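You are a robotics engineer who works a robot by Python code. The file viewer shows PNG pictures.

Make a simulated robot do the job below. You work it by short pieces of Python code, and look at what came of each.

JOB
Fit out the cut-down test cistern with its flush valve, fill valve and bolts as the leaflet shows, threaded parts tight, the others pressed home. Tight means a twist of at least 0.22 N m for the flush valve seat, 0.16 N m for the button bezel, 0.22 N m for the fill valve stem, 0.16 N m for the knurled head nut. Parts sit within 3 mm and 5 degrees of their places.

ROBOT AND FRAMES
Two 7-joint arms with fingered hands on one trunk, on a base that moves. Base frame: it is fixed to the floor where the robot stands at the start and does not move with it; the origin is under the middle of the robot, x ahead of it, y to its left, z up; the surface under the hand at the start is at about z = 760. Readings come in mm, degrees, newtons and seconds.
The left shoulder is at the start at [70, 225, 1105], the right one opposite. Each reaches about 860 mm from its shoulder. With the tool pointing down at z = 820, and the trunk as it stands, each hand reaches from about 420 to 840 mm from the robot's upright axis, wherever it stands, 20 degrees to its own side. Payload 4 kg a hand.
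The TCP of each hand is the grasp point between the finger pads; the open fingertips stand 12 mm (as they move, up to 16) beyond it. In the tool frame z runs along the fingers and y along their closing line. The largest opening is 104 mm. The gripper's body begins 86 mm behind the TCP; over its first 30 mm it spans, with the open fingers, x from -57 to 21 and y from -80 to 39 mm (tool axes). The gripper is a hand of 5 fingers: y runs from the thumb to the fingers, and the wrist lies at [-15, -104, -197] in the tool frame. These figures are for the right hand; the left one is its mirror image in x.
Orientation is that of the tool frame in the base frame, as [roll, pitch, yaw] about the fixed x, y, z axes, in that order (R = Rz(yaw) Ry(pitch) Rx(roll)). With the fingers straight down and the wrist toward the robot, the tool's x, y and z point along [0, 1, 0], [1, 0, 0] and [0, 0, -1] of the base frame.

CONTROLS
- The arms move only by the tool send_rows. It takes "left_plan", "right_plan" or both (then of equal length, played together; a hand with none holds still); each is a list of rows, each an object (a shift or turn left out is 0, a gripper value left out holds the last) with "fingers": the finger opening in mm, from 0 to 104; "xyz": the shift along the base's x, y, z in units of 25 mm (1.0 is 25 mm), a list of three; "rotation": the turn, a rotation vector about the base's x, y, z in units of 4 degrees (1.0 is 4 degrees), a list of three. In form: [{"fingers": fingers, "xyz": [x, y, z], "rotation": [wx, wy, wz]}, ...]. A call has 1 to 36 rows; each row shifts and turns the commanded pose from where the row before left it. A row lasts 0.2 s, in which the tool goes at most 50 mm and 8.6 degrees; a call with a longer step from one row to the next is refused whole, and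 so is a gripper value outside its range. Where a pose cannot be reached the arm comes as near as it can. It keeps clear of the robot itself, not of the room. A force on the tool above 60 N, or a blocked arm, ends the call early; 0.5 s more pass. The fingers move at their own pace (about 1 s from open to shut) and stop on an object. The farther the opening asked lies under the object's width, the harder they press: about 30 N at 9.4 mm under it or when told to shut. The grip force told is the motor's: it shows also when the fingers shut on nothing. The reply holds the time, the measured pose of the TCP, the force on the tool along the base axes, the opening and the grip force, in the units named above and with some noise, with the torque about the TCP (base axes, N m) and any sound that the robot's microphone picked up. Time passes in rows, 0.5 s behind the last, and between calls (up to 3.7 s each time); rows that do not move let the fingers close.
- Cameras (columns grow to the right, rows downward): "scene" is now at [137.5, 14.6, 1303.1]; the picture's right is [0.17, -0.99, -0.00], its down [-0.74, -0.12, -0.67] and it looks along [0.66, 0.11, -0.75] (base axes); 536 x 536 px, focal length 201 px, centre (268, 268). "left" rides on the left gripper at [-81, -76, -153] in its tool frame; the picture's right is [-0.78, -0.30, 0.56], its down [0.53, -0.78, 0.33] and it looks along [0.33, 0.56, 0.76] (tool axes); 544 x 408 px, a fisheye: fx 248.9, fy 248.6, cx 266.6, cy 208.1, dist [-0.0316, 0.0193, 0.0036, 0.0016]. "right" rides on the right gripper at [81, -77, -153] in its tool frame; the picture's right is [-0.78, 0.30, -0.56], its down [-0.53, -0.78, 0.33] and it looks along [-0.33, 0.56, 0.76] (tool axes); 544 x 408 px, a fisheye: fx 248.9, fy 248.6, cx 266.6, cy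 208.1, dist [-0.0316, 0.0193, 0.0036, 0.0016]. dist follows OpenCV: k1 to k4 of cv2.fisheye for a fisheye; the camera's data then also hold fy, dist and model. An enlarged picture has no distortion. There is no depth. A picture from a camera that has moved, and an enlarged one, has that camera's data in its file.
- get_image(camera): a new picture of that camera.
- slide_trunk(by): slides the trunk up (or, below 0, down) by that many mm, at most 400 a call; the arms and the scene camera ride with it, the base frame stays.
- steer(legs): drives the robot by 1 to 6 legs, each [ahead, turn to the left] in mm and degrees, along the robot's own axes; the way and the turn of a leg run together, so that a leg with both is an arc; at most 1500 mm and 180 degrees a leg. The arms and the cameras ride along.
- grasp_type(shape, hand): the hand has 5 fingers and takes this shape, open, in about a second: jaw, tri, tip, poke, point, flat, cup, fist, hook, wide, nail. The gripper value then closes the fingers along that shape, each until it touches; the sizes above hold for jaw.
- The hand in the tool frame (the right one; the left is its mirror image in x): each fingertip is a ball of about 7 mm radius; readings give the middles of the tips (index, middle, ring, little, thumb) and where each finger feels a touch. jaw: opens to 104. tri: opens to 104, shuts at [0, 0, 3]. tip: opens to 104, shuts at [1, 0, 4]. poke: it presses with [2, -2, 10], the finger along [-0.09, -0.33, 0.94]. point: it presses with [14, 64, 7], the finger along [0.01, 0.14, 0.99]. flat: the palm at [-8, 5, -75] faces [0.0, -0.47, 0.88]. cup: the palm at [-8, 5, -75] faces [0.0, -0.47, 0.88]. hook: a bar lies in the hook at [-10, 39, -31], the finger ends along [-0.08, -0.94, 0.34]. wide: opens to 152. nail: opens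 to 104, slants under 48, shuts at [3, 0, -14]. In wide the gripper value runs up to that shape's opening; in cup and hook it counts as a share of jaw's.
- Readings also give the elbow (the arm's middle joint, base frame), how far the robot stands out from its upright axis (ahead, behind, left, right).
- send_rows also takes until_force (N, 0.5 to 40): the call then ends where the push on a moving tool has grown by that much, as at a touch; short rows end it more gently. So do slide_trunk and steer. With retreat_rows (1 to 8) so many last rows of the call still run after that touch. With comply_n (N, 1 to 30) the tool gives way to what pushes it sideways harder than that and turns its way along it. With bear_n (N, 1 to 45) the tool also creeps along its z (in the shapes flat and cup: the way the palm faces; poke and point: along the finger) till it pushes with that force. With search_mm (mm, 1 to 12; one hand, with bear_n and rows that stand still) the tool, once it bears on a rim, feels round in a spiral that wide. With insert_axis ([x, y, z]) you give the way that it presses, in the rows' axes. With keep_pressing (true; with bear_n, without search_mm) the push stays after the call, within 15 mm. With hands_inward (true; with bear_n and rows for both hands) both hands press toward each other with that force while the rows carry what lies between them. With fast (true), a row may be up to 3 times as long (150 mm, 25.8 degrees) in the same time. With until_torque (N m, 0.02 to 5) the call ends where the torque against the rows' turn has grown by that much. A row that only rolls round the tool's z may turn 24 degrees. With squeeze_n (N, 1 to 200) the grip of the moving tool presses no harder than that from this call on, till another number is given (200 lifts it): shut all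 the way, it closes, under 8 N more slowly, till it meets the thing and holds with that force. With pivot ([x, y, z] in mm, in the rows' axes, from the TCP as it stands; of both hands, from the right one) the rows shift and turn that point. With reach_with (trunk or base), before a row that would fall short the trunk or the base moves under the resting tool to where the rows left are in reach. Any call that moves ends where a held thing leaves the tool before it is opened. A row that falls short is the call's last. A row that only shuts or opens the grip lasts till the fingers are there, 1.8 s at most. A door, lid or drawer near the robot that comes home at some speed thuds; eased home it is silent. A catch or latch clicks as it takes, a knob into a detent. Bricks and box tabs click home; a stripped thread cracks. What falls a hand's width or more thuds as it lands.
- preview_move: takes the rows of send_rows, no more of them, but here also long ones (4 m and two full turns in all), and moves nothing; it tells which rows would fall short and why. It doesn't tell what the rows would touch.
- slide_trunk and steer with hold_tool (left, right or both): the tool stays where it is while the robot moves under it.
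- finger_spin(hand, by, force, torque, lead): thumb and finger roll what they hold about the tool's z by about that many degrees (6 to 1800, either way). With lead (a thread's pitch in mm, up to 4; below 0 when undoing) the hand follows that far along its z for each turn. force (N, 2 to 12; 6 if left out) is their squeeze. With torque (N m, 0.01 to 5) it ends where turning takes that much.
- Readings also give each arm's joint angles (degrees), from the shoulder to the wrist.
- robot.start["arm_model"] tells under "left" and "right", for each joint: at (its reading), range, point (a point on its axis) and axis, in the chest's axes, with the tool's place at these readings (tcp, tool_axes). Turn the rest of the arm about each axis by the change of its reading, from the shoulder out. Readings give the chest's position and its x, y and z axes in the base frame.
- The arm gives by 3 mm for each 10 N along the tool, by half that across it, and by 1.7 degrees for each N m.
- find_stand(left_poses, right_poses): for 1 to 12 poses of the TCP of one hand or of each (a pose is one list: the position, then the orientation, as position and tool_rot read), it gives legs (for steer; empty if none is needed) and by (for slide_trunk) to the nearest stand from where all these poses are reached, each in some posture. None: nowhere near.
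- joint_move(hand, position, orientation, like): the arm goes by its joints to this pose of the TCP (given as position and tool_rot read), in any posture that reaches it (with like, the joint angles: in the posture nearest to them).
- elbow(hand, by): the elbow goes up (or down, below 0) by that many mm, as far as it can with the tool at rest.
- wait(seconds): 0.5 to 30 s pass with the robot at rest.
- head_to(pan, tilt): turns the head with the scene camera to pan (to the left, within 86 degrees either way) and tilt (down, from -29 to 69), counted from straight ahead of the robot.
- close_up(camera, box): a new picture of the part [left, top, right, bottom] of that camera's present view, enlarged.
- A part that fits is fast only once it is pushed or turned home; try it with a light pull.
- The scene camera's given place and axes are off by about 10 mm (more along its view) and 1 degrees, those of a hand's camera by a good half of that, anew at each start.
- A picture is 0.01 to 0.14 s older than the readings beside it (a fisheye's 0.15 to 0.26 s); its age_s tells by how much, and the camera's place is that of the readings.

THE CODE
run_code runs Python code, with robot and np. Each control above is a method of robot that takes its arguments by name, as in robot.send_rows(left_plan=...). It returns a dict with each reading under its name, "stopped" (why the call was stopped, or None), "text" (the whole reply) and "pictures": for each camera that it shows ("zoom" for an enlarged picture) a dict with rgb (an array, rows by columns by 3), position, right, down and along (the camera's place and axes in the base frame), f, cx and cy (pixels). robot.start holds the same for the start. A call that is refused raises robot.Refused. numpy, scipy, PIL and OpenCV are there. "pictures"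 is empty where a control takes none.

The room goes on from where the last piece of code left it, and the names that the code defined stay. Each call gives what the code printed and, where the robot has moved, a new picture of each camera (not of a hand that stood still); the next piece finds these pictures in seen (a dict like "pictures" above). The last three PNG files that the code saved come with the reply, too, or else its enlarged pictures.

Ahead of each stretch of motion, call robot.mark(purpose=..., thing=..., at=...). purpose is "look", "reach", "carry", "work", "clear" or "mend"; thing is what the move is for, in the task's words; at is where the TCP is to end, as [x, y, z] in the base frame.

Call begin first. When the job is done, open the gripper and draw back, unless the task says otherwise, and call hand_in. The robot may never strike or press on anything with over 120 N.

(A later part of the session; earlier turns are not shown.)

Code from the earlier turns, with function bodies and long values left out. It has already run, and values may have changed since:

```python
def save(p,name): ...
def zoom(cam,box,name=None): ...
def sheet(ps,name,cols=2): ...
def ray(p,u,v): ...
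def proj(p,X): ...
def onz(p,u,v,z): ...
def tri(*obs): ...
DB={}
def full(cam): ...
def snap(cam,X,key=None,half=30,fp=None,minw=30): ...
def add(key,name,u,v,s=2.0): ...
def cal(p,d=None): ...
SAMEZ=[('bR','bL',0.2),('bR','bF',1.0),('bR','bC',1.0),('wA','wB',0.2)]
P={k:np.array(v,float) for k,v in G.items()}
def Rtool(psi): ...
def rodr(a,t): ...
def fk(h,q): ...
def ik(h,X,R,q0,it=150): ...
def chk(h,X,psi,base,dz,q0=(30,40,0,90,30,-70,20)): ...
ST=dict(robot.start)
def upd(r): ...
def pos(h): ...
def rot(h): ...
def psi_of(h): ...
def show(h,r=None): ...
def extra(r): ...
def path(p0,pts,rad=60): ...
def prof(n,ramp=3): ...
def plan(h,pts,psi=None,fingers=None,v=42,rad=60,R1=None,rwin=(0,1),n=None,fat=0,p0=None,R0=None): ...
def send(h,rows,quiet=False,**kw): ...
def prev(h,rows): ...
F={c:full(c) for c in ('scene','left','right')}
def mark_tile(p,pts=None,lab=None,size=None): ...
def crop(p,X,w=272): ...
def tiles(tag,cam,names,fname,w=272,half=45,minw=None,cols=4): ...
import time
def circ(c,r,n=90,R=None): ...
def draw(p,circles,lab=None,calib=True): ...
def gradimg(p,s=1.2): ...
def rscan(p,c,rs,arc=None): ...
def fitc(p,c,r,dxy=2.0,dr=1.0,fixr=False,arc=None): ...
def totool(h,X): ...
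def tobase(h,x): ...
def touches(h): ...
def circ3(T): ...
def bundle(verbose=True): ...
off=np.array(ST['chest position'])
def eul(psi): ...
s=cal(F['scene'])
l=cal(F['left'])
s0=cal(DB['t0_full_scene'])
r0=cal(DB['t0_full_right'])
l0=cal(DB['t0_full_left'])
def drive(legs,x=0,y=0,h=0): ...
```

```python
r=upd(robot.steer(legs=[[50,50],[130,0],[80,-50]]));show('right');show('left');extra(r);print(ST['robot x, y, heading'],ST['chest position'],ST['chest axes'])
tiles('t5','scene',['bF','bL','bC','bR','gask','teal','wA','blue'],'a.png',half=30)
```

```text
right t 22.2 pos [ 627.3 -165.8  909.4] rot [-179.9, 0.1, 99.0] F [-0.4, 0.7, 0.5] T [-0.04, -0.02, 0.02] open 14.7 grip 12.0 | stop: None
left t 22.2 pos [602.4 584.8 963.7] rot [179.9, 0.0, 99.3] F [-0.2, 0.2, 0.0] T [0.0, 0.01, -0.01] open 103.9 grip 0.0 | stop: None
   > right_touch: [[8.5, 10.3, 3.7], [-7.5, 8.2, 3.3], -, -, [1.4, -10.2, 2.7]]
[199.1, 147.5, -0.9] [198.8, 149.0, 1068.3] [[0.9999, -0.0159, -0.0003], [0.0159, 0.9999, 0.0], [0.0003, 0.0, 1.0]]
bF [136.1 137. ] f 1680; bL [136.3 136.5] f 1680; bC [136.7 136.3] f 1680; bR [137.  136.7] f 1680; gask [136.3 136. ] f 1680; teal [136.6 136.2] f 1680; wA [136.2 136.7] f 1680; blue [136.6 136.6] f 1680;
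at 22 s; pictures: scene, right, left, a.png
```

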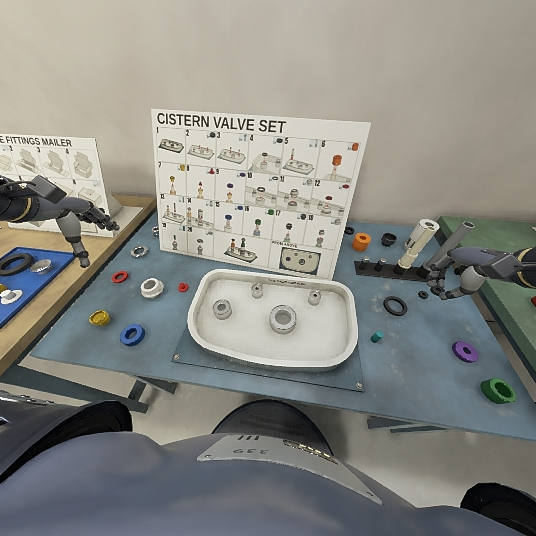

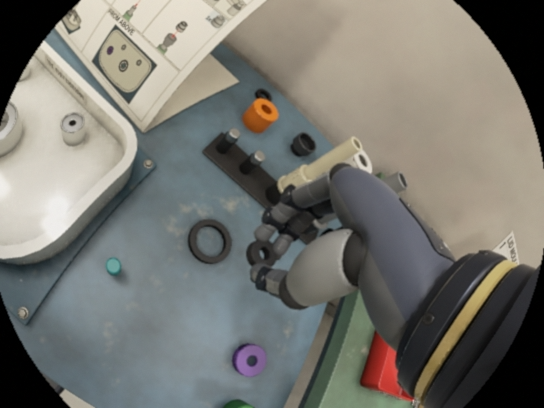

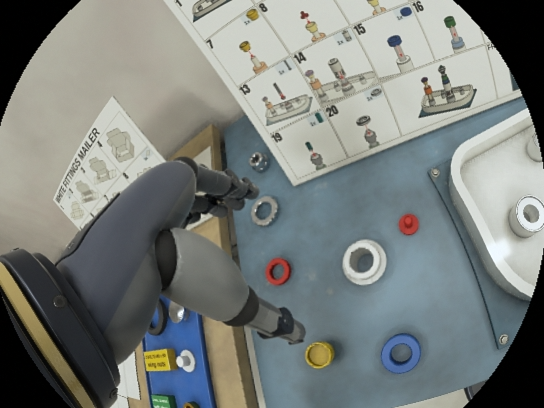

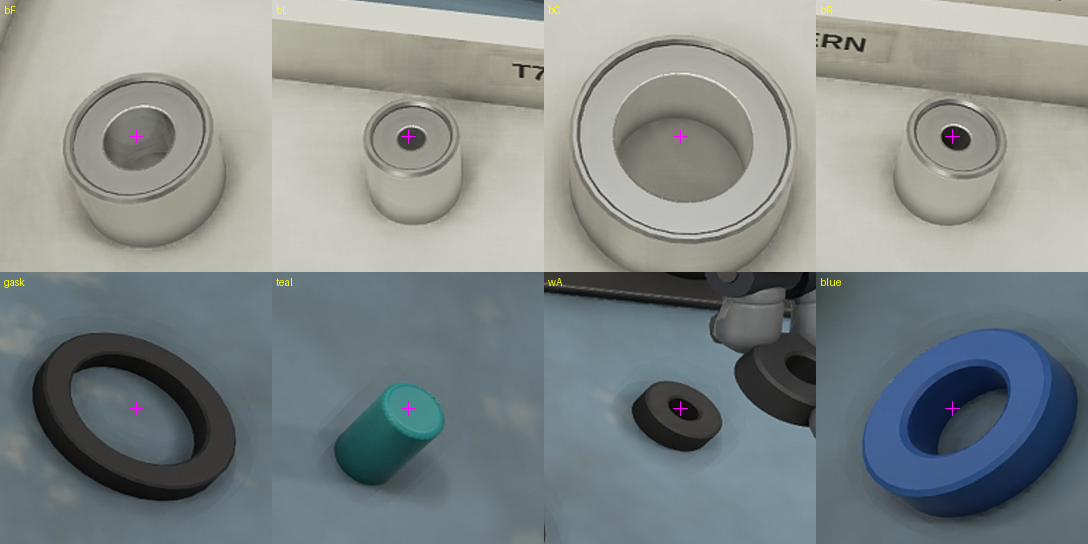

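```python
for n,u,v in (('bF',139,138),('bL',139.5,138),('bC',139.5,137),('bR',139.5,137.5),('gask',141,136),('teal',142,139),('wA',141,136),('blue',143,135)): add('t5_scene_'+n,n,u,v,1.5)
bundle(False)
P.update({k:np.array(v,float) for k,v in dict(yellow=(497,632,795),red=(641,684,770),white=(607,548,803),bezel=(760,688,773),greytop=(799,-267,955),stemtop=(805,-197,935),orange=(900,-83,809),bolt1=(799,-79,808),bolt2=(798,-128,808),ring4=(984,-57,770),cup=(932,-182,796),cage=(936,-275,860)).items()})
tiles('t5','right',['bR','teal','gask','purple','bolt1','bolt2','orange','ring4','cup','stemtop','cage','greytop'],'a.png',half=30)
tiles('t5','left',['yellow','blue','white','red','diaph','bezel','chrome','bF'],'b.png',half=30,minw=50)
tiles('t5','scene',['purple','bolt1','bolt2','orange','ring4','cup','stemtop','greytop','yellow','white','red','bezel','diaph','green','cage'],'c.png',half=30)
```

```text
tool obs t4_right_wB [-1.05 -0.06]
cost 12.3 nobs 49
scene [ 1.09  5.94 -7.87 -1.04 -0.2   0.08] sd [1.85 2.25 1.72 0.19 0.14 0.15]
left [0.39 1.41 6.85 0.01 0.07 0.62] sd [1.79 1.94 1.63 0.22 0.2  0.18]
right [ 0.19 -1.81 -5.12 -0.27 -0.02  0.01] sd [0.85 1.04 1.61 0.21 0.16 0.15]
bR [136.8 136.9] f 609; teal [136.2 136.1] f 921; gask [136.4 136.1] f 1517; purple [136.6 136.6] f 1025; bolt1 [136.2 136.7] f 1440; bolt2 [136.9 136. ] f 1569; orange [136.9 136.1] f 1364; ring4 [136.6 137. ] f 1287; cup [136.5 136.3] f 1462; stemtop [136.8 136.6] f 1300; cage [136.5 136.7] f 1311; greytop [136.9 136.1] f 1135; 
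yellow [136.2 136.3] f 750; blue [136.9 137. ] f 573; white [136.9 137. ] f 1022; red [136.  136.3] f 1194; diaph [136.8 136.8] f 871; bezel [136.4 136.4] f 1308; chrome [136.7 136.2] f 1249; bF [229.  136.5] f 127; 
purple [136.7 136.4] f 1680; bolt1 [136.7 136.5] f 1680; bolt2 [136.  136.9] f 1680; orange [136.5 136.4] f 1680; ring4 [136.  136.7] f 1680; cup [136.6 136.3] f 1680; stemtop [136.9 136.2] f 1680; greytop [136.2 136.6] f 1680; yellow [136.9 136.1] f 1680; white [136.6 136.1] f 1680; red [136.9 136.1] f 1680; bezel [136.3 136. ] f 1680; diaph [136.9 136.1] f 1680; green [136.6 136. ] f 1680; cage [137.  136.3] f 1680;
at 22 s; pictures: a.png, b.png, c.png
```

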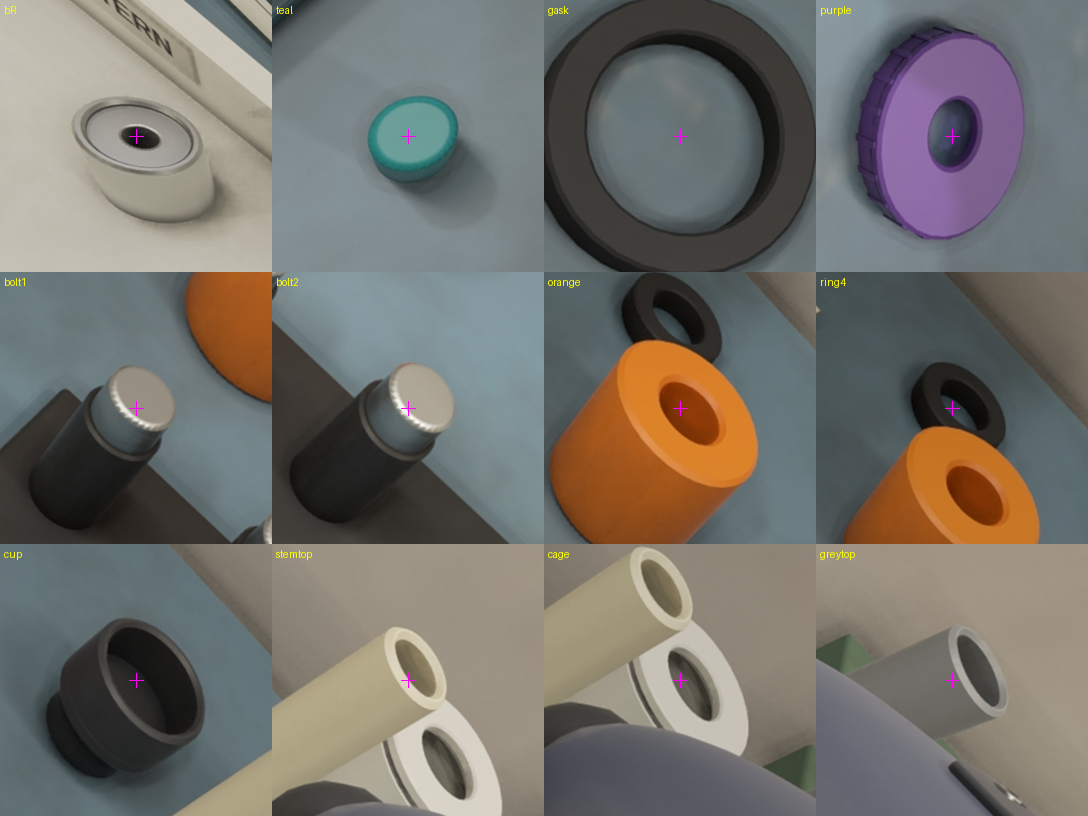

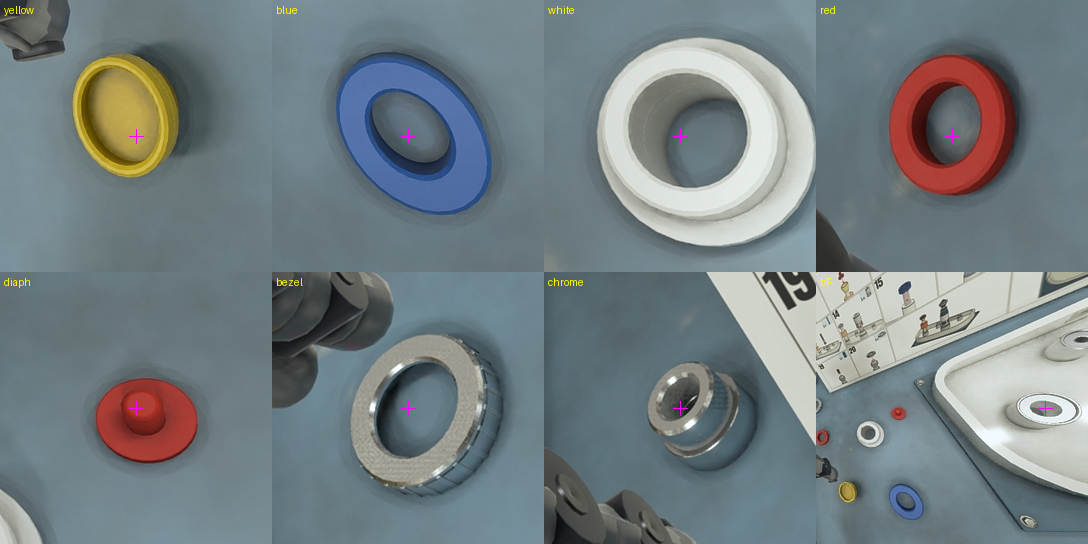

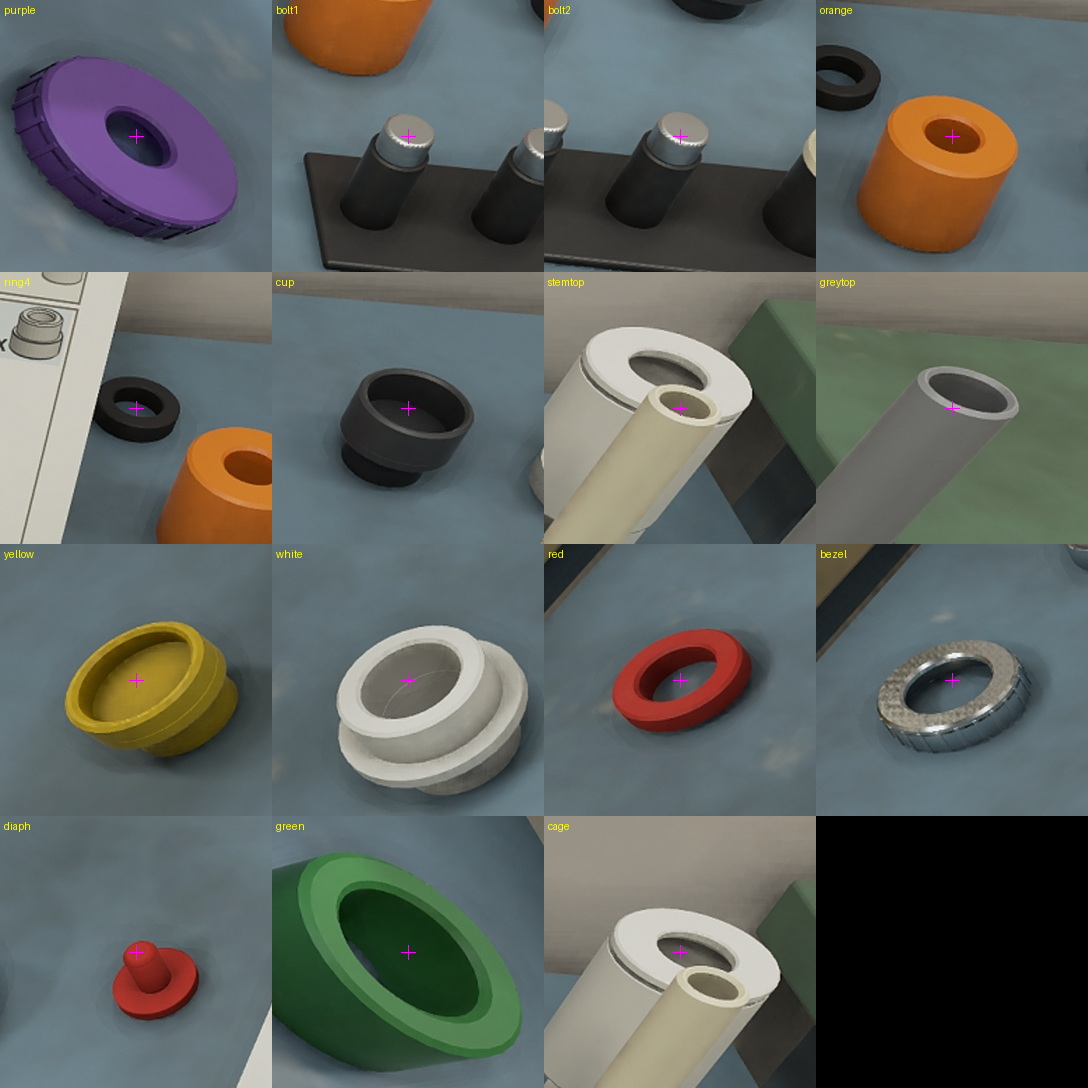

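```python
for n,u,v in (('bR',139.5,136.5),('teal',142,133),('gask',140,134),('purple',140,134),('bolt1',141.5,126),('bolt2',150,125),('orange',148,141),('ring4',147,133),('cup',152,137),('stemtop',145,124),('cage',150,140),('greytop',163,127)): add('t5_right_'+n,n,u,v,1.5)
for n,u,v in (('yellow',121,116),('blue',139,133),('white',144,130),('red',128,125),('diaph',143,135),('bezel',145,139),('chrome',138,126),('bF',229.5,137)): add('t5_left_'+n,n,u,v,1.5)
for n,u,v in (('purple',141,137),('bolt1',138,134),('bolt2',140,132),('orange',138,135),('ring4',138,130),('cup',144,131),('stemtop',140,133),('greytop',152,120),('yellow',135,134),('white',138,136),('red',133,130),('bezel',133,139),('diaph',141,135),('green',141,135),('cage',153,136)): add('t5_scene_'+n,n,u,v,1.5)
for n,u,v in (('yellow',129,141),('white',138,136),('red',137,132),('bezel',136,140)): add('t1_scene_'+n,n,u,v,1.5)
SAMEZ.append(('bolt1','bolt2',.2))
t0=time.time();bundle();print(time.time()-t0)
def peaks(k,n,th=2.6,rmax=36):
    rs=np.arange(2,rmax,.25);sc=rscan(DB[k],P[n],rs)
    print(k,[(float(rs[i]),round(float(sc[i]),1)) for i in range(1,len(rs)-1) if sc[i]>sc[i-1] and sc[i]>sc[i+1] and sc[i]>th])
for n in ('bF','bL','bC','green','greytop','stemtop','cage','cup','orange','bolt1','ring4'): peaks('t5_scene_'+n,n)
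for n in ('yellow','blue','white','red','bezel','chrome'): peaks('t5_left_'+n,n)
for n in ('teal','gask','purple'): peaks('t5_right_'+n,n)
```

```text
tool obs t4_right_wB [-0.99 -0.22]
cost 27.4 nobs 88
scene [ 0.48  5.98 -6.84 -1.   -0.08  0.13] sd [1.65 1.77 1.57 0.15 0.12 0.12]
left [0.43 0.73 7.45 0.04 0.1  0.67] sd [1.57 1.75 1.52 0.18 0.17 0.16]
right [ 0.14 -2.06 -4.78 -0.37  0.01  0.07] sd [0.82 0.88 1.4  0.16 0.14 0.13]
bC [562.56 159.74 808.65] sd [1.3 1.2 1.2]
bF [567.09 320.16 808.55] sd [1.5 1.4 1.4]
bL [638.2  240.69 808.27] sd [1.5 1.3 1.2]
bR [638.83  80.23 808.29] sd [1.3 1.2 1.2]
bezel [756.49 683.5  776.  ] sd [2.9 2.8 3.1]
blue [476.01 533.03 779.45] sd [1.8 1.7 1.9]
bolt1 [799.   -78.85 810.2 ] sd [1.7 1.3 1.6]
bolt2 [ 799.5  -128.94  810.2 ] sd [1.7 1.3 1.6]
cage [ 931.23 -277.48  863.75] sd [4.3 2.9 2.7]
chrome [858.88 669.19 792.65] sd [3.9 3.  3.3]
cup [ 938.13 -187.6   794.28] sd [3.3 2.  2.5]
diaph [637.33 471.23 782.95] sd [1.8 1.6 1.9]
gask [ 664.29 -150.62  771.15] sd [1.2 1.1 1.1]
green [ 476.58 -306.89  787.96] sd [1.2 1.1 1.3]
greytop [ 802.79 -270.72  958.43] sd [3.6 2.8 2. ]
orange [907.62 -86.88 803.84] sd [2.5 1.5 2. ]
purple [ 557.42 -283.45  774.17] sd [1.2 1.1 1.2]
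red [646.13 687.09 768.93] sd [2.3 2.5 2.7]
ring4 [990.49 -59.48 768.83] sd [3.1 1.7 2.4]
stemtop [ 801.98 -194.99  938.39] sd [2.7 1.7 1.7]
teal [558.16 -75.03 797.31] sd [1.1 1.  1.1]
wA [ 716.18 -242.14  769.99] sd [1.4 1.2 0.8]
wB [ 441.19 -139.61  769.97] sd [1.  1.  0.8]
white [608.25 546.13 803.62] sd [1.9 1.7 2. ]
yellow [502.72 640.71 786.44] sd [2.  2.  2.1]
11.547355651855469
t5_scene_bF [(10.75, 5.0), (19.25, 4.3), (19.75, 4.4), (20.75, 4.0), (23.0, 3.7)]
t5_scene_bL [(4.5, 5.2), (12.25, 3.8), (14.0, 3.6), (16.0, 3.4)]
t5_scene_bC [(20.75, 5.5), (30.75, 5.9), (32.0, 4.9), (33.0, 4.1)]
t5_scene_green [(14.0, 3.5), (22.0, 2.9)]
t5_scene_greytop [(9.75, 4.5), (12.75, 3.6)]
t5_scene_stemtop [(6.75, 4.7), (10.25, 3.5)]
t5_scene_cage [(13.5, 4.5), (28.75, 4.6)]
t5_scene_cup [(19.5, 3.0), (23.0, 2.7)]
t5_scene_orange [(11.0, 4.0), (26.0, 3.7)]
t5_scene_bolt1 [(7.75, 3.1)]
t5_scene_ring4 [(19.0, 3.0)]
t5_left_yellow [(14.5, 3.1), (15.75, 3.3), (16.75, 3.5), (18.0, 4.0)]
t5_left_blue [(13.25, 2.8), (14.75, 3.5), (25.0, 3.5)]
t5_left_white [(15.0, 3.7), (16.25, 3.9), (22.5, 2.8), (24.75, 3.6), (25.75, 3.0)]
t5_left_red [(13.25, 2.9), (22.5, 2.7)]
t5_left_bezel [(16.25, 3.6), (17.5, 3.2), (27.5, 2.8)]
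t5_left_chrome [(6.75, 2.6), (10.75, 2.7), (13.75, 2.9)]
t5_right_teal [(7.5, 4.0), (9.0, 3.3)]
t5_right_gask [(18.25, 3.0), (19.5, 3.2)]
t5_right_purple [(7.0, 2.9), (8.25, 3.8), (23.0, 3.2)]
at 22 s; pictures: none, as the robot has not moved
```

```python
def tcp_for(X,offt,psi): return np.array(X,float)-Rtool(psi)@np.array(offt,float)
def go(h,pts,check=True,**kw):
    kk={k:kw.pop(k) for k in list(kw) if k in('until_force','squeeze_n','reach_with','comply_n','bear_n','retreat_rows')}
    rows=plan(h,pts,**kw)
    if check:
        t=robot.preview_move(**{h+'_plan':rows})['text']
        if not t.startswith('every row is in reach'): print('NOT SENT:',t[:500]);return None
    r=send(h,rows,**kk);print('   q',ST[h+'_joint angles'],'elbow',ST[h+'_elbow'],'chest z',ST['chest position'][2]);return r
offt=np.array([2.65,0.1,12])
T=tcp_for(P['bL'],offt,35);print(T)
robot.mark(purpose='carry',thing='first rubber bolt washer',at=[float(x) for x in T])
go('right',[T+[0,0,60],T+[0,0,12]],psi=35,rad=50,rwin=(0,.85))
```

```text
[639.64 238.46 820.27]
right t 25.3 pos [638.7 238.  832.6] rot [179.8, 0.0, 124.8] F [0.4, 0.1, -0.9] T [-0.01, -0.01, -0.02] open 14.6 grip 12.0 | stop: None
   > right_touch: [[8.6, 9.2, 2.8], [-6.1, 7.5, 4.3], -, -, [0.7, -11.3, 3.4]]
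   > right joints allow a turn about the tool's z of: [120.0, -210.0]
   q [61.6, 10.7, -70.0, 113.3, 37.6, -90.5, 51.1] elbow [555.3, -124.2, 918.7] chest z 1068.2
at 25 s; pictures: scene, right
```

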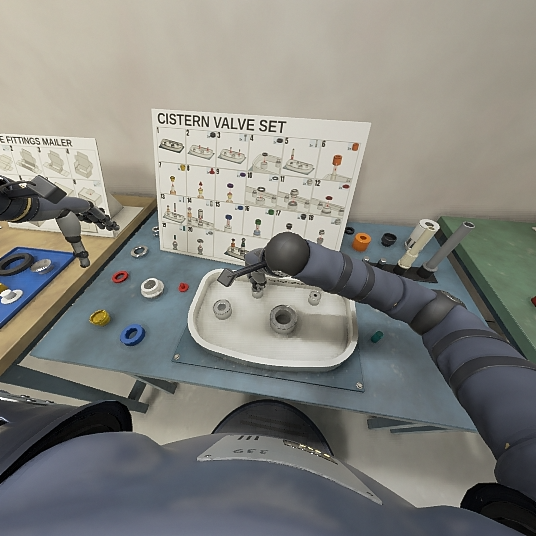

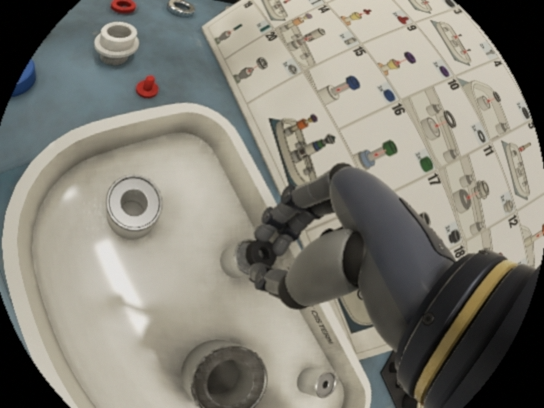

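```python
def look(h,X,half=35,minw=45): return snap(h,X,half=half,fp=cal(full(h)),minw=minw)
p=look('right',P['bL']+[0,0,10]);ps=look('scene',P['bL']+[0,0,10],minw=20)
cw,rw,_=fitc(p,tobase('right',[2.65,.1,3]),4.7,dr=.5);print('washer',cw,rw,totool('right',cw))
sheet([draw(p,[(cw,rw),(cw-[0,0,9],12),(P['bL'],12.5),(P['bL']+[0,0,1.5],15.5)]),draw(ps,[(cw,rw),(cw-[0,0,9],12),(P['bL'],12.5),(P['bL']+[0,0,1.5],15.5)])],'a.png')
```

```text
washer [636.58 240.06 829.6 ] 4.747755421865948 [ 2.9  -0.58  3.  ]
at 25 s; pictures: a.png
```

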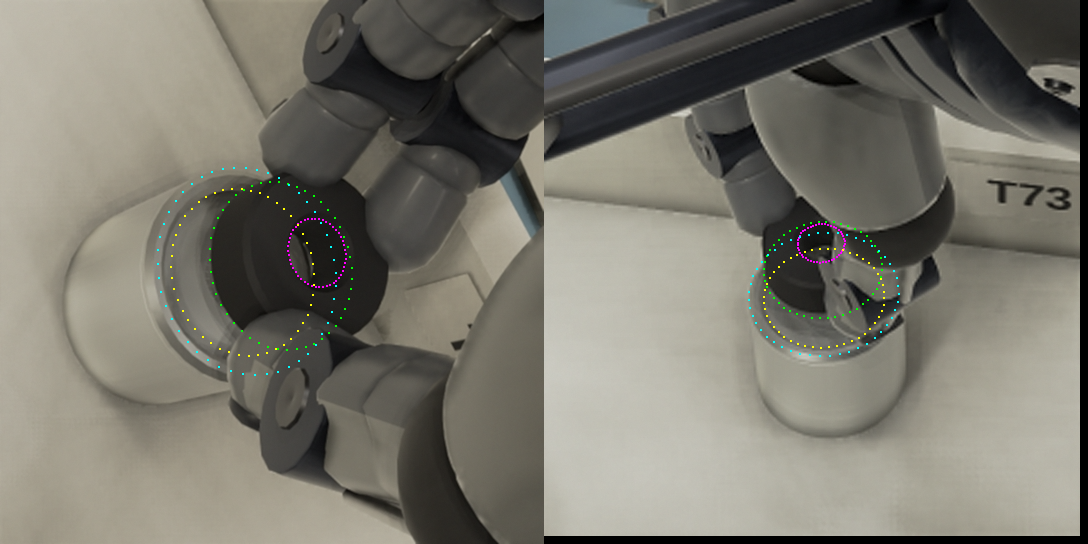

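```python
ims=[]
c,r_,sc=fitc(p,P['bL'],12.4,fixr=True,arc=(90,200),dxy=3);print('bL',c-P['bL'],sc);ims.append(draw(crop(p,c,360),[(c,12.4)]))
for n,r0 in (('bF',19.5),('bC',30.8),('bR',12.4)):
    pp=look('right',P[n],half=40);DB['t6_right_'+n]=pp
    c,r_,sc=fitc(pp,P[n],r0,dxy=3,dr=.5);print(n,c-P[n],r_,sc);ims.append(draw(crop(pp,c,360),[(c,r_)]))
c,r_,sc=fitc(ps,P['bL'],12.4,fixr=True,arc=(130,250),dxy=2);print('scene bL',c-P['bL'],sc)
sheet(ims,'a.png',4)
```

```text
bL [-1.92  0.6   0.  ] 5.181851203495324
bF [-0.72  0.06  0.  ] 19.580398361950444 9.869253867350777
bC [-0.47  0.81  0.  ] 30.7478368450751 4.918380997940848
bR [-1.41  0.64  0.  ] 13.198934989017271 5.741429875970814
scene bL [-0.81  0.21  0.  ] 4.891735301658432
at 25 s; pictures: a.png
```

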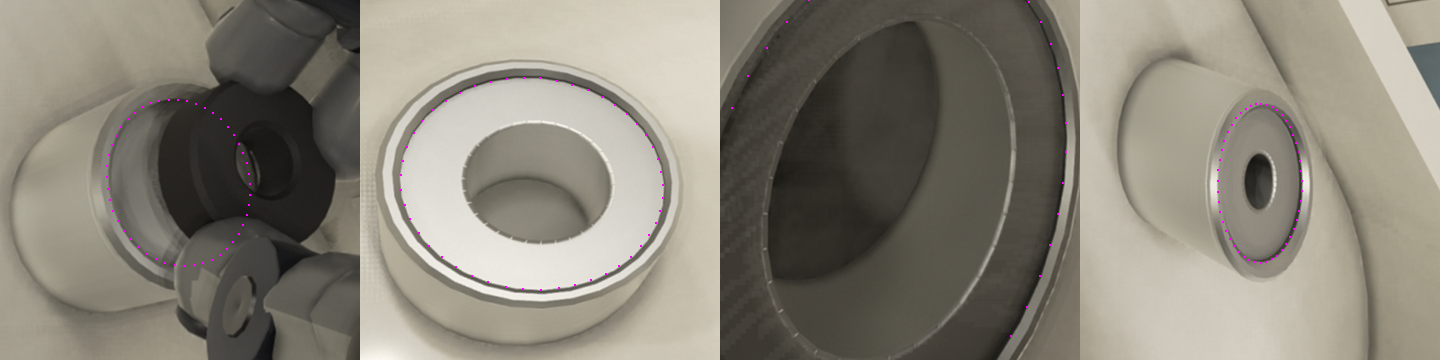

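```python
def rel(h,d,n=1,rv=(0,0,0),fingers=None):
    rows=[{'xyz':[float(x)/25/n for x in d],'rotation':[float(x)/4/n for x in rv]} for i in range(n)]
    if fingers is not None:
        for r_ in rows: r_['fingers']=float(fingers)
    return rows
r=send('right',rel('right',[.6,1.1,-6],2)+rel('right',[0,0,-10],4),until_force=4)
```

```text
right t 27.2 pos [641.1 238.  820.9] rot [179.9, 0.0, 124.8] F [1.2, -1.2, 1.7] T [0.04, 0.02, 0.02] open 14.6 grip 12.4 | stop: stopped in row 6 (right hand): the force on the tool changed by as much as was asked; the commanded pose now lies on the row's line, as far along as the tool got
   > right_touch: [[7.8, 10.2, 2.0], [-6.1, 8.5, 5.7], -, -, [1.2, -12.1, 3.7]]
   > right joints allow a turn about the tool's z of: [120.0, -210.0]
   > stopped in row 6 (right hand): the force on the tool changed by as much as was asked; the commanded pose now lies on the row's line, as far along as the tool got
at 27 s; pictures: scene, right
```

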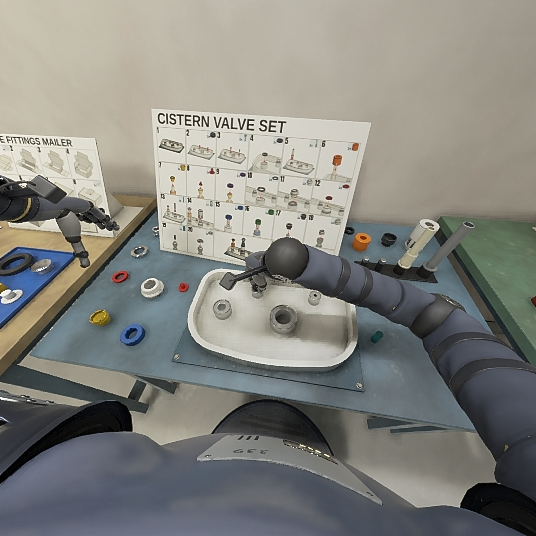

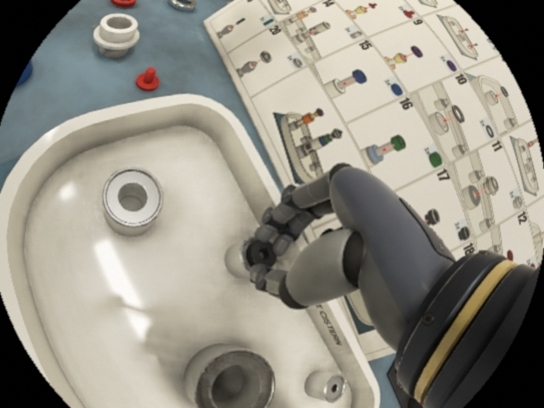

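```python
p=look('right',P['bL']+[0,0,5]);ps=look('scene',P['bL']+[0,0,5],minw=20)
cw,rw,_=fitc(p,tobase('right',[2.65,.1,3]),4.7,dr=.5);print('washer',cw,rw,totool('right',cw))
offs=[]
for n,r0 in (('bF',19.5),('bC',30.8),('bR',4.6)):
    pp=look('right',P[n],half=40);DB['t7_right_'+n]=pp
    c,r_,sc=fitc(pp,P[n],r0,dxy=3,dr=.5);print(n,c-P[n],r_,sc);offs.append(c-P[n])
sheet([draw(p,[(cw,rw)]),draw(ps,[])],'a.png')
```

```text
washer [638.57 239.23 817.9 ] 4.719585249778774 [ 2.46 -1.38  3.  ]
bF [-0.07  0.22  0.  ] 19.648656499137314 9.004987188566705
bC [ 0.33 -0.22  0.  ] 30.925154337240457 4.708339247070835
bR [-0.46 -0.5   0.  ] 4.621677366547562 8.326457407214052
at 27 s; pictures: a.png
```

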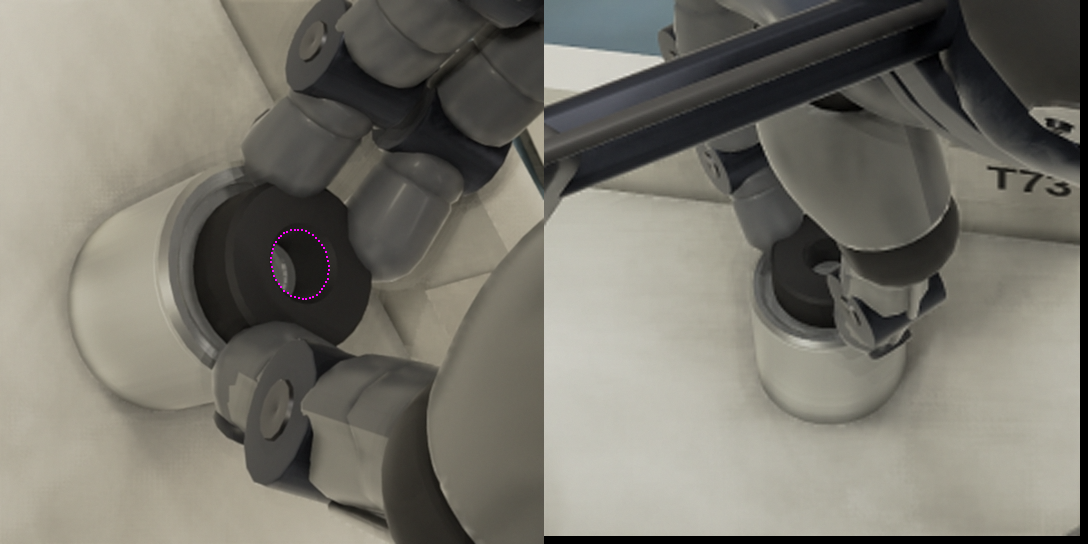

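```python
robot.mark(purpose='work',thing='press first rubber bolt washer home',at=[640,239,820])
r=send('right',rel('right',[-.7,1.4,0],2)+rel('right',[0,0,0],5),bear_n=12)
def meas(names=('bF','bC','bR'),h='right'):
    o=[]
    for n in names:
        r0=dict(bF=19.5,bC=30.8,bR=4.6,bL=4.6)[n]
        pp=look(h,P[n],half=40);c,r_,sc=fitc(pp,P[n],r0,dxy=3,dr=.5);o.append(c-P[n])
    print('boss offsets',np.array(o)[:,:2].tolist().__repr__()[:0],np.array(o)[:,:2].round(1).tolist());return np.mean(o,0)
p=look('right',P['bL']+[0,0,5]);ps=look('scene',P['bL']+[0,0,5],minw=20)
cw,rw,_=fitc(p,P['bL']+[0,0,9],4.7,dr=.5);o=meas();print('washer-boss',cw-P['bL']-o,rw,totool('right',cw))
sheet([draw(p,[(cw,rw)]),draw(ps,[])],'a.png')
```

```text
right t 28.7 pos [641.  239.  819.7] rot [179.3, 0.3, 124.8] F [2.0, -1.7, 11.6] T [-0.02, -0.15, -0.01] open 13.6 grip 12.4 | stop: None
   > left_mean force: [-0.01, -0.17, 0.17]
   > right_mean force: [1.99, -1.28, 11.05]
   > right_touch: [[6.9, 9.8, 4.9], [-7.9, 7.2, 8.8], -, -, [1.2, -12.1, 2.7]]
   > right joints allow a turn about the tool's z of: [120.0, -210.0]
boss offsets  [[0.1, 0.7], [0.7, 0.2], [0.2, -0.2]]
washer-boss [-0.13 -0.21  9.  ] 4.800282743811183 [ 2.88 -1.18  2.4 ]
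at 29 s; pictures: scene, a.png
```

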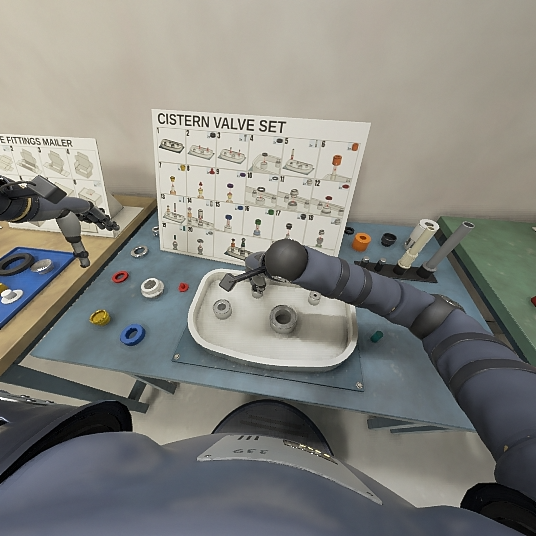

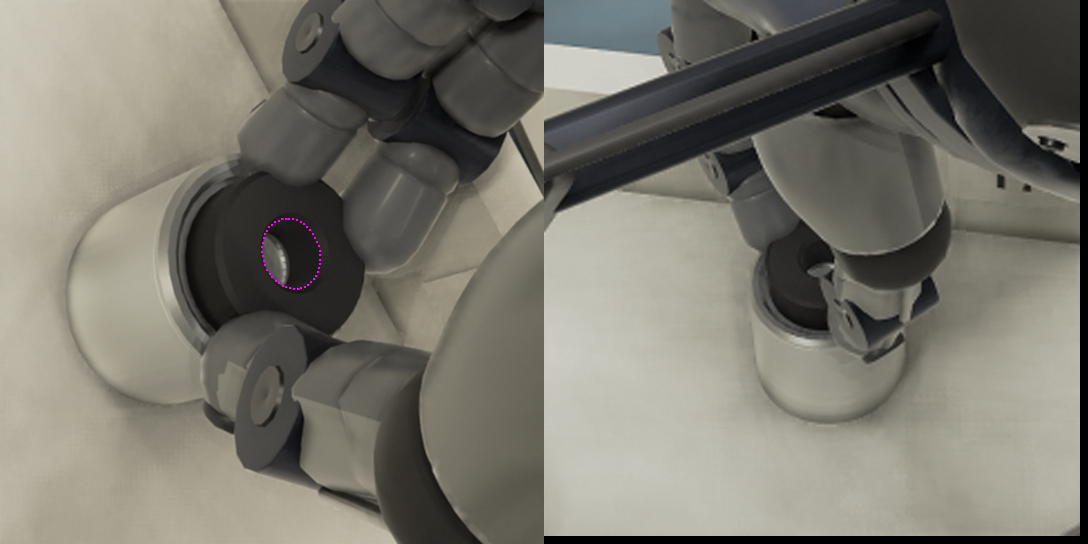

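```python
r=send('right',rel('right',[0,0,0],2))
```

```text
right t 29.2 pos [641.  239.  819.7] rot [179.3, 0.3, 124.8] F [1.4, -0.9, 11.6] T [-0.06, -0.14, -0.03] open 13.6 grip 12.0 | stop: None
   > left_mean force: [0.15, 0.41, -0.31]
   > right_mean force: [2.01, -1.46, 11.88]
   > right_touch: [[7.3, 9.8, 4.7], [-8.0, 7.0, 8.9], -, -, [0.8, -12.7, 2.6]]
   > right joints allow a turn about the tool's z of: [120.0, -210.0]
at 29 s; pictures: scene
```

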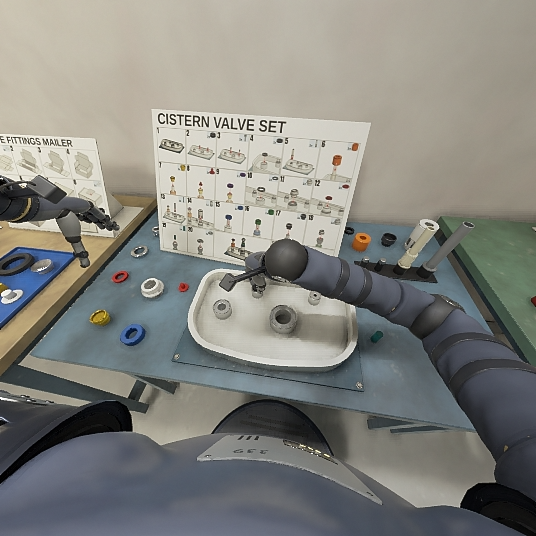

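```python
r=send('right',rel('right',[0,0,5.5],3)+rel('right',[0,0,0],3))
p=look('right',P['bL']+[0,0,5])
cw,rw,_=fitc(p,P['bL']+[0,0,9],4.7,dr=.5);o=meas();print('washer-boss',cw-P['bL']-o,rw,totool('right',cw))
sheet([draw(p,[(cw,rw)])],'a.png',1)
```

```text
right t 30.5 pos [640.3 239.7 821. ] rot [179.7, 0.1, 124.8] F [-0.5, -1.0, 4.7] T [-0.06, -0.07, 0.01] open 13.0 grip 12.2 | stop: None
   > left_mean force: [-0.26, -0.09, 0.08]
   > right_mean force: [0.45, -0.81, 4.62]
   > right_touch: [[7.0, 9.9, 4.3], [-7.7, 7.0, 8.1], -, -, [1.0, -11.8, 3.2]]
   > right joints allow a turn about the tool's z of: [120.0, -210.0]
boss offsets  [[0.5, 0.9], [1.0, 0.8], [0.3, 0.6]]
washer-boss [ 0.04 -0.43  9.  ] 4.716884183848105 [ 1.94 -0.47  3.73]
at 31 s; pictures: scene, a.png
```

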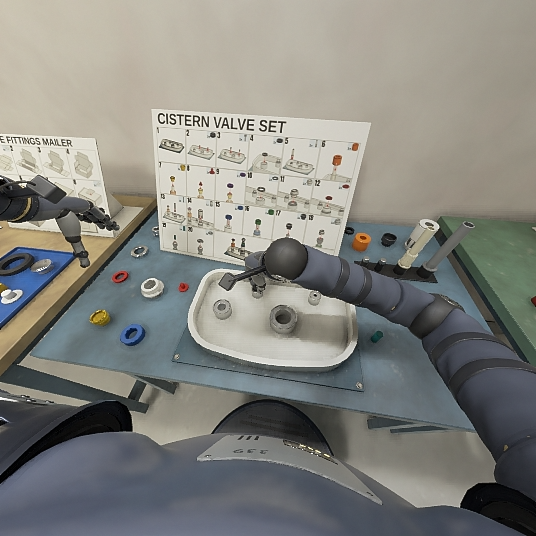

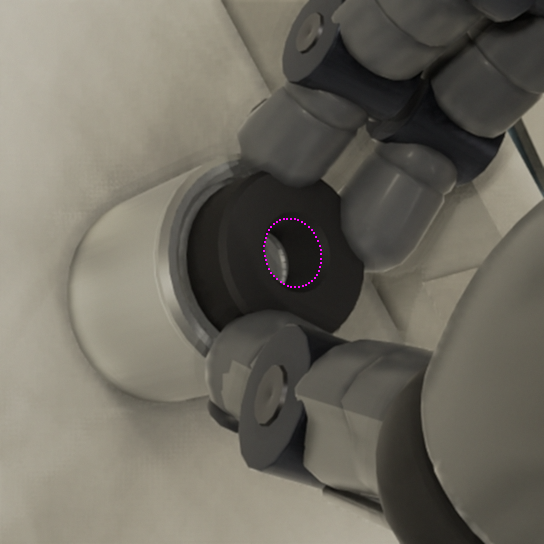

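```python
r=send('right',rel('right',[0,0,6.5],3)+rel('right',[0,0,0],3))
p=look('right',P['bL']+[0,0,5])
cw,rw,_=fitc(p,P['bL']+[0,0,9],4.7,dr=.5,dxy=3);o=meas();print('washer-boss',cw-P['bL']-o,rw,totool('right',cw))
sheet([draw(p,[(cw,rw)])],'a.png',1)
```

```text
right t 31.8 pos [639.2 239.4 825.6] rot [179.9, -0.1, 124.9] F [-0.6, -0.5, 0.1] T [-0.01, -0.02, 0.04] open 12.6 grip 12.0 | stop: None
   > left_mean force: [0.03, -0.11, 0.04]
   > right_mean force: [0.0, -0.6, -0.24]
   > right_touch: [[7.2, 9.8, 3.9], [-6.3, 8.3, 4.8], -, -, [-0.3, -11.1, 3.2]]
   > right joints allow a turn about the tool's z of: [120.0, -210.0]
boss offsets  [[1.5, -0.4], [2.0, -0.9], [1.2, -1.0]]
washer-boss [-2.38  1.18  9.  ] 4.577527403902778 [ 2.43 -0.52  8.33]
at 32 s; pictures: scene, right, a.png
```

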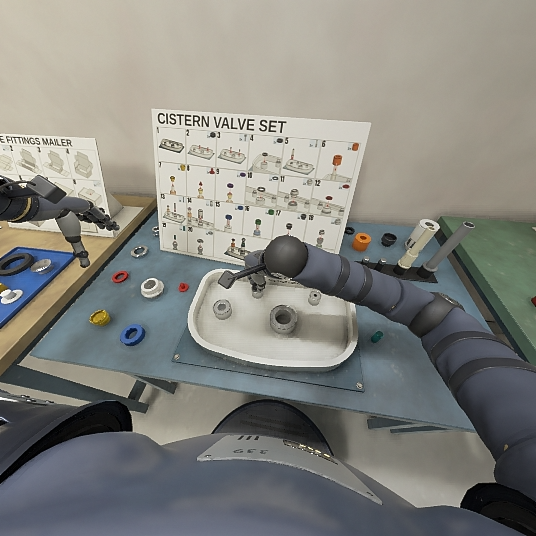

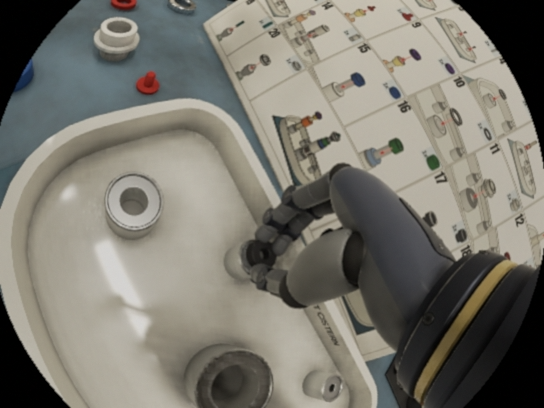

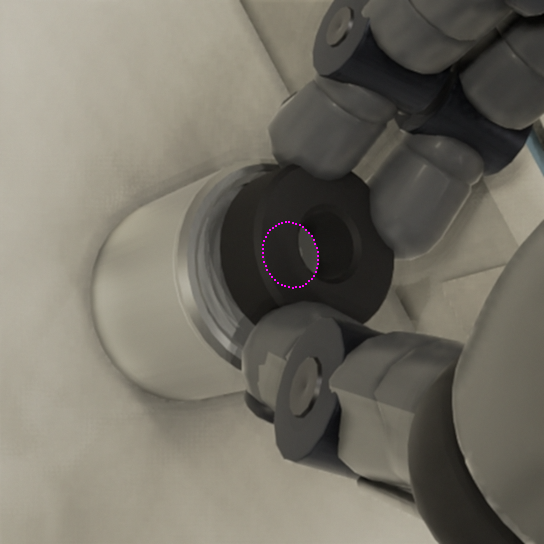

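```python
ps=look('scene',P['bL']+[0,0,5],minw=20)
cw,rw,_=fitc(p,tobase('right',[2.2,0,2.5]),4.7,dr=.5,dxy=2.5);print('washer-boss',cw-P['bL']-o,rw,totool('right',cw))
cb,rb,_=fitc(p,cw-[0,0,9],12,fixr=True,arc=(90,190),dxy=2);print('bottom',cb-P['bL']-o)
c,r_,sc=fitc(p,P['bL']+o,12.4,fixr=True,arc=(90,200),dxy=2);print('bL',c-P['bL'],o)
print(circ3(touches('right')))
sheet([draw(p,[(cw,rw),(cw-[0,0,.8],12),(cb,12),(c,12.4)]),draw(ps,[(cw-o,rw),(cb-o,12),(P['bL'],12.4)])],'a.png')
```

```text
washer-boss [-0.38  0.5  14.84] 4.586600289401879 [0.73 0.74 2.5 ]
bottom [0.01 0.74 5.84]
bL [3.1  0.36 0.  ] [ 1.57 -0.76  0.  ]
(array([1.45, 0.07]), np.float64(11.304395297242973))
at 32 s; pictures: a.png
```

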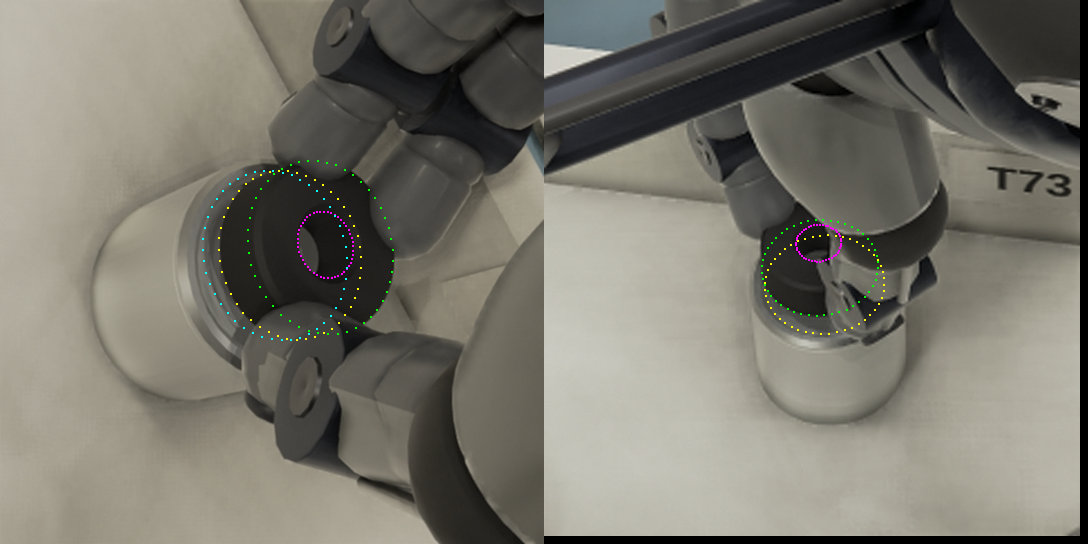

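```python
r=send('right',rel('right',[.1,-.5,-7],3),until_force=2)
r=send('right',[{'fingers':26}]+rel('right',[-1.3,.7,13],2)+[{'fingers':1}])
print(ST['right_fingertips'])
p=look('right',P['bL']+[0,0,5]);ps=look('scene',P['bL']+[0,0,5],minw=20)
cw,rw,_=fitc(p,P['bL']+[0,0,9],4.7,dr=.5,dxy=2);o=meas();print('washer-boss',cw-P['bL']-o,rw,totool('right',cw))
sheet([draw(p,[(cw,rw)]),draw(ps,[])],'a.png')
```

```text
right t 33.0 pos [640.5 239.8 820.9] rot [179.9, -0.1, 124.9] F [0.5, -0.2, -0.4] T [0.04, -0.01, -0.02] open 12.9 grip 12.9 | stop: stopped in row 3 (right hand): the force on the tool changed by as much as was asked; the commanded pose now lies on the row's line, as far along as the tool got
   > right_touch: [[7.5, 9.8, 4.0], [-6.5, 7.4, 6.1], -, -, [1.0, -11.1, 2.4]]
   > right joints allow a turn about the tool's z of: [120.0, -210.0]
   > stopped in row 3 (right hand): the force on the tool changed by as much as was asked; the commanded pose now lies on the row's line, as far along as the tool got
right t 36.1 pos [639.6 239.9 835.9] rot [179.9, -0.1, 124.9] F [-0.3, -0.1, 0.5] T [0.02, -0.03, 0.01] open 0.0 grip 12.0 | stop: None
   > right joints allow a turn about the tool's z of: [120.0, -210.0]
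[[8.4, 4.4, 4.2], [-8.8, 4.9, 3.0], [-25.3, -6.6, -57.5], [-35.6, -8.7, -63.8], [0.1, -1.6, 1.4]]
boss offsets  [[-0.8, 0.1], [-0.6, 0.8], [-1.9, 0.9]]
washer-boss [-0.97 -0.1   9.  ] 4.303838065585457 [ 3.05 -2.14 18.63]
at 36 s; pictures: scene, right, a.png
```

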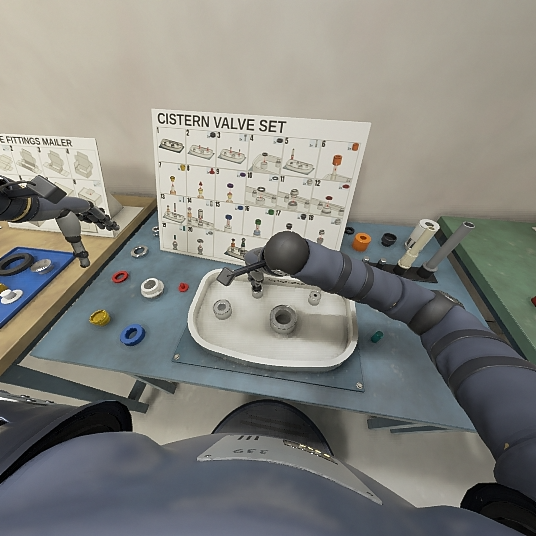

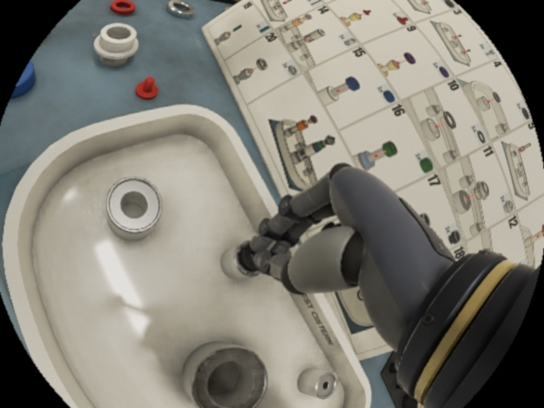

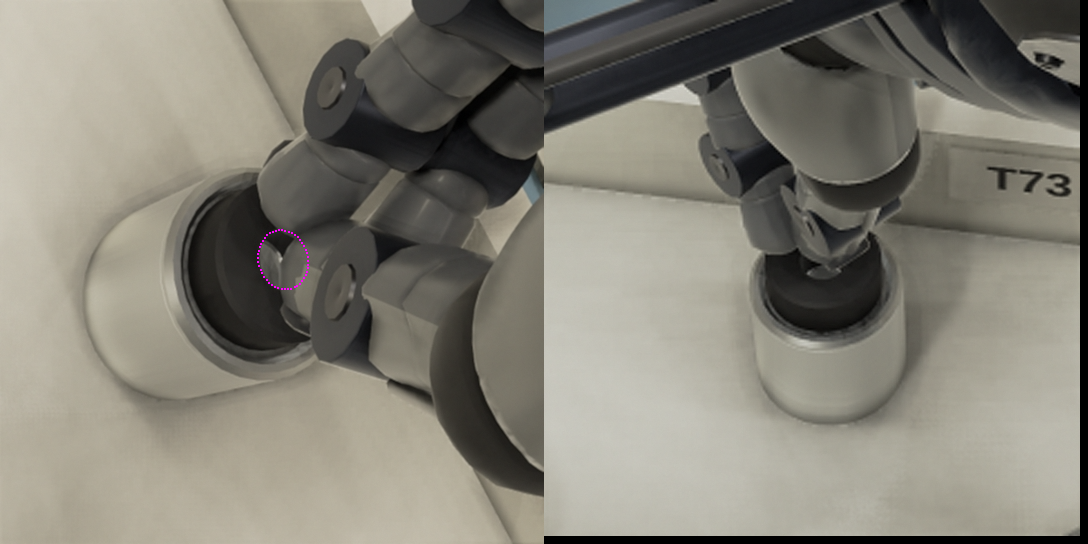

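```python
r=send('right',rel('right',[0,0,-5],2)+rel('right',[0,0,0],8),bear_n=20)
p=look('right',P['bL']+[0,0,5]);ps=look('scene',P['bL']+[0,0,5],minw=20)
sheet([draw(p,[]),draw(ps,[])],'a.png')
```

```text
right t 38.3 pos [639.5 240.1 830.3] rot [179.0, -0.3, 124.9] F [-1.5, -1.2, 20.0] T [0.04, 0.09, -0.03] open 0.0 grip 12.5 | stop: None
   > left_mean force: [0.19, -0.01, 0.07]
   > right_mean force: [-1.15, -1.32, 20.29]
   > right_touch: [[4.6, 4.5, 8.2], -, -, -, [2.0, -1.8, 6.6]]
   > right joints allow a turn about the tool's z of: [120.0, -210.0]
at 38 s; pictures: scene, right, a.png
```

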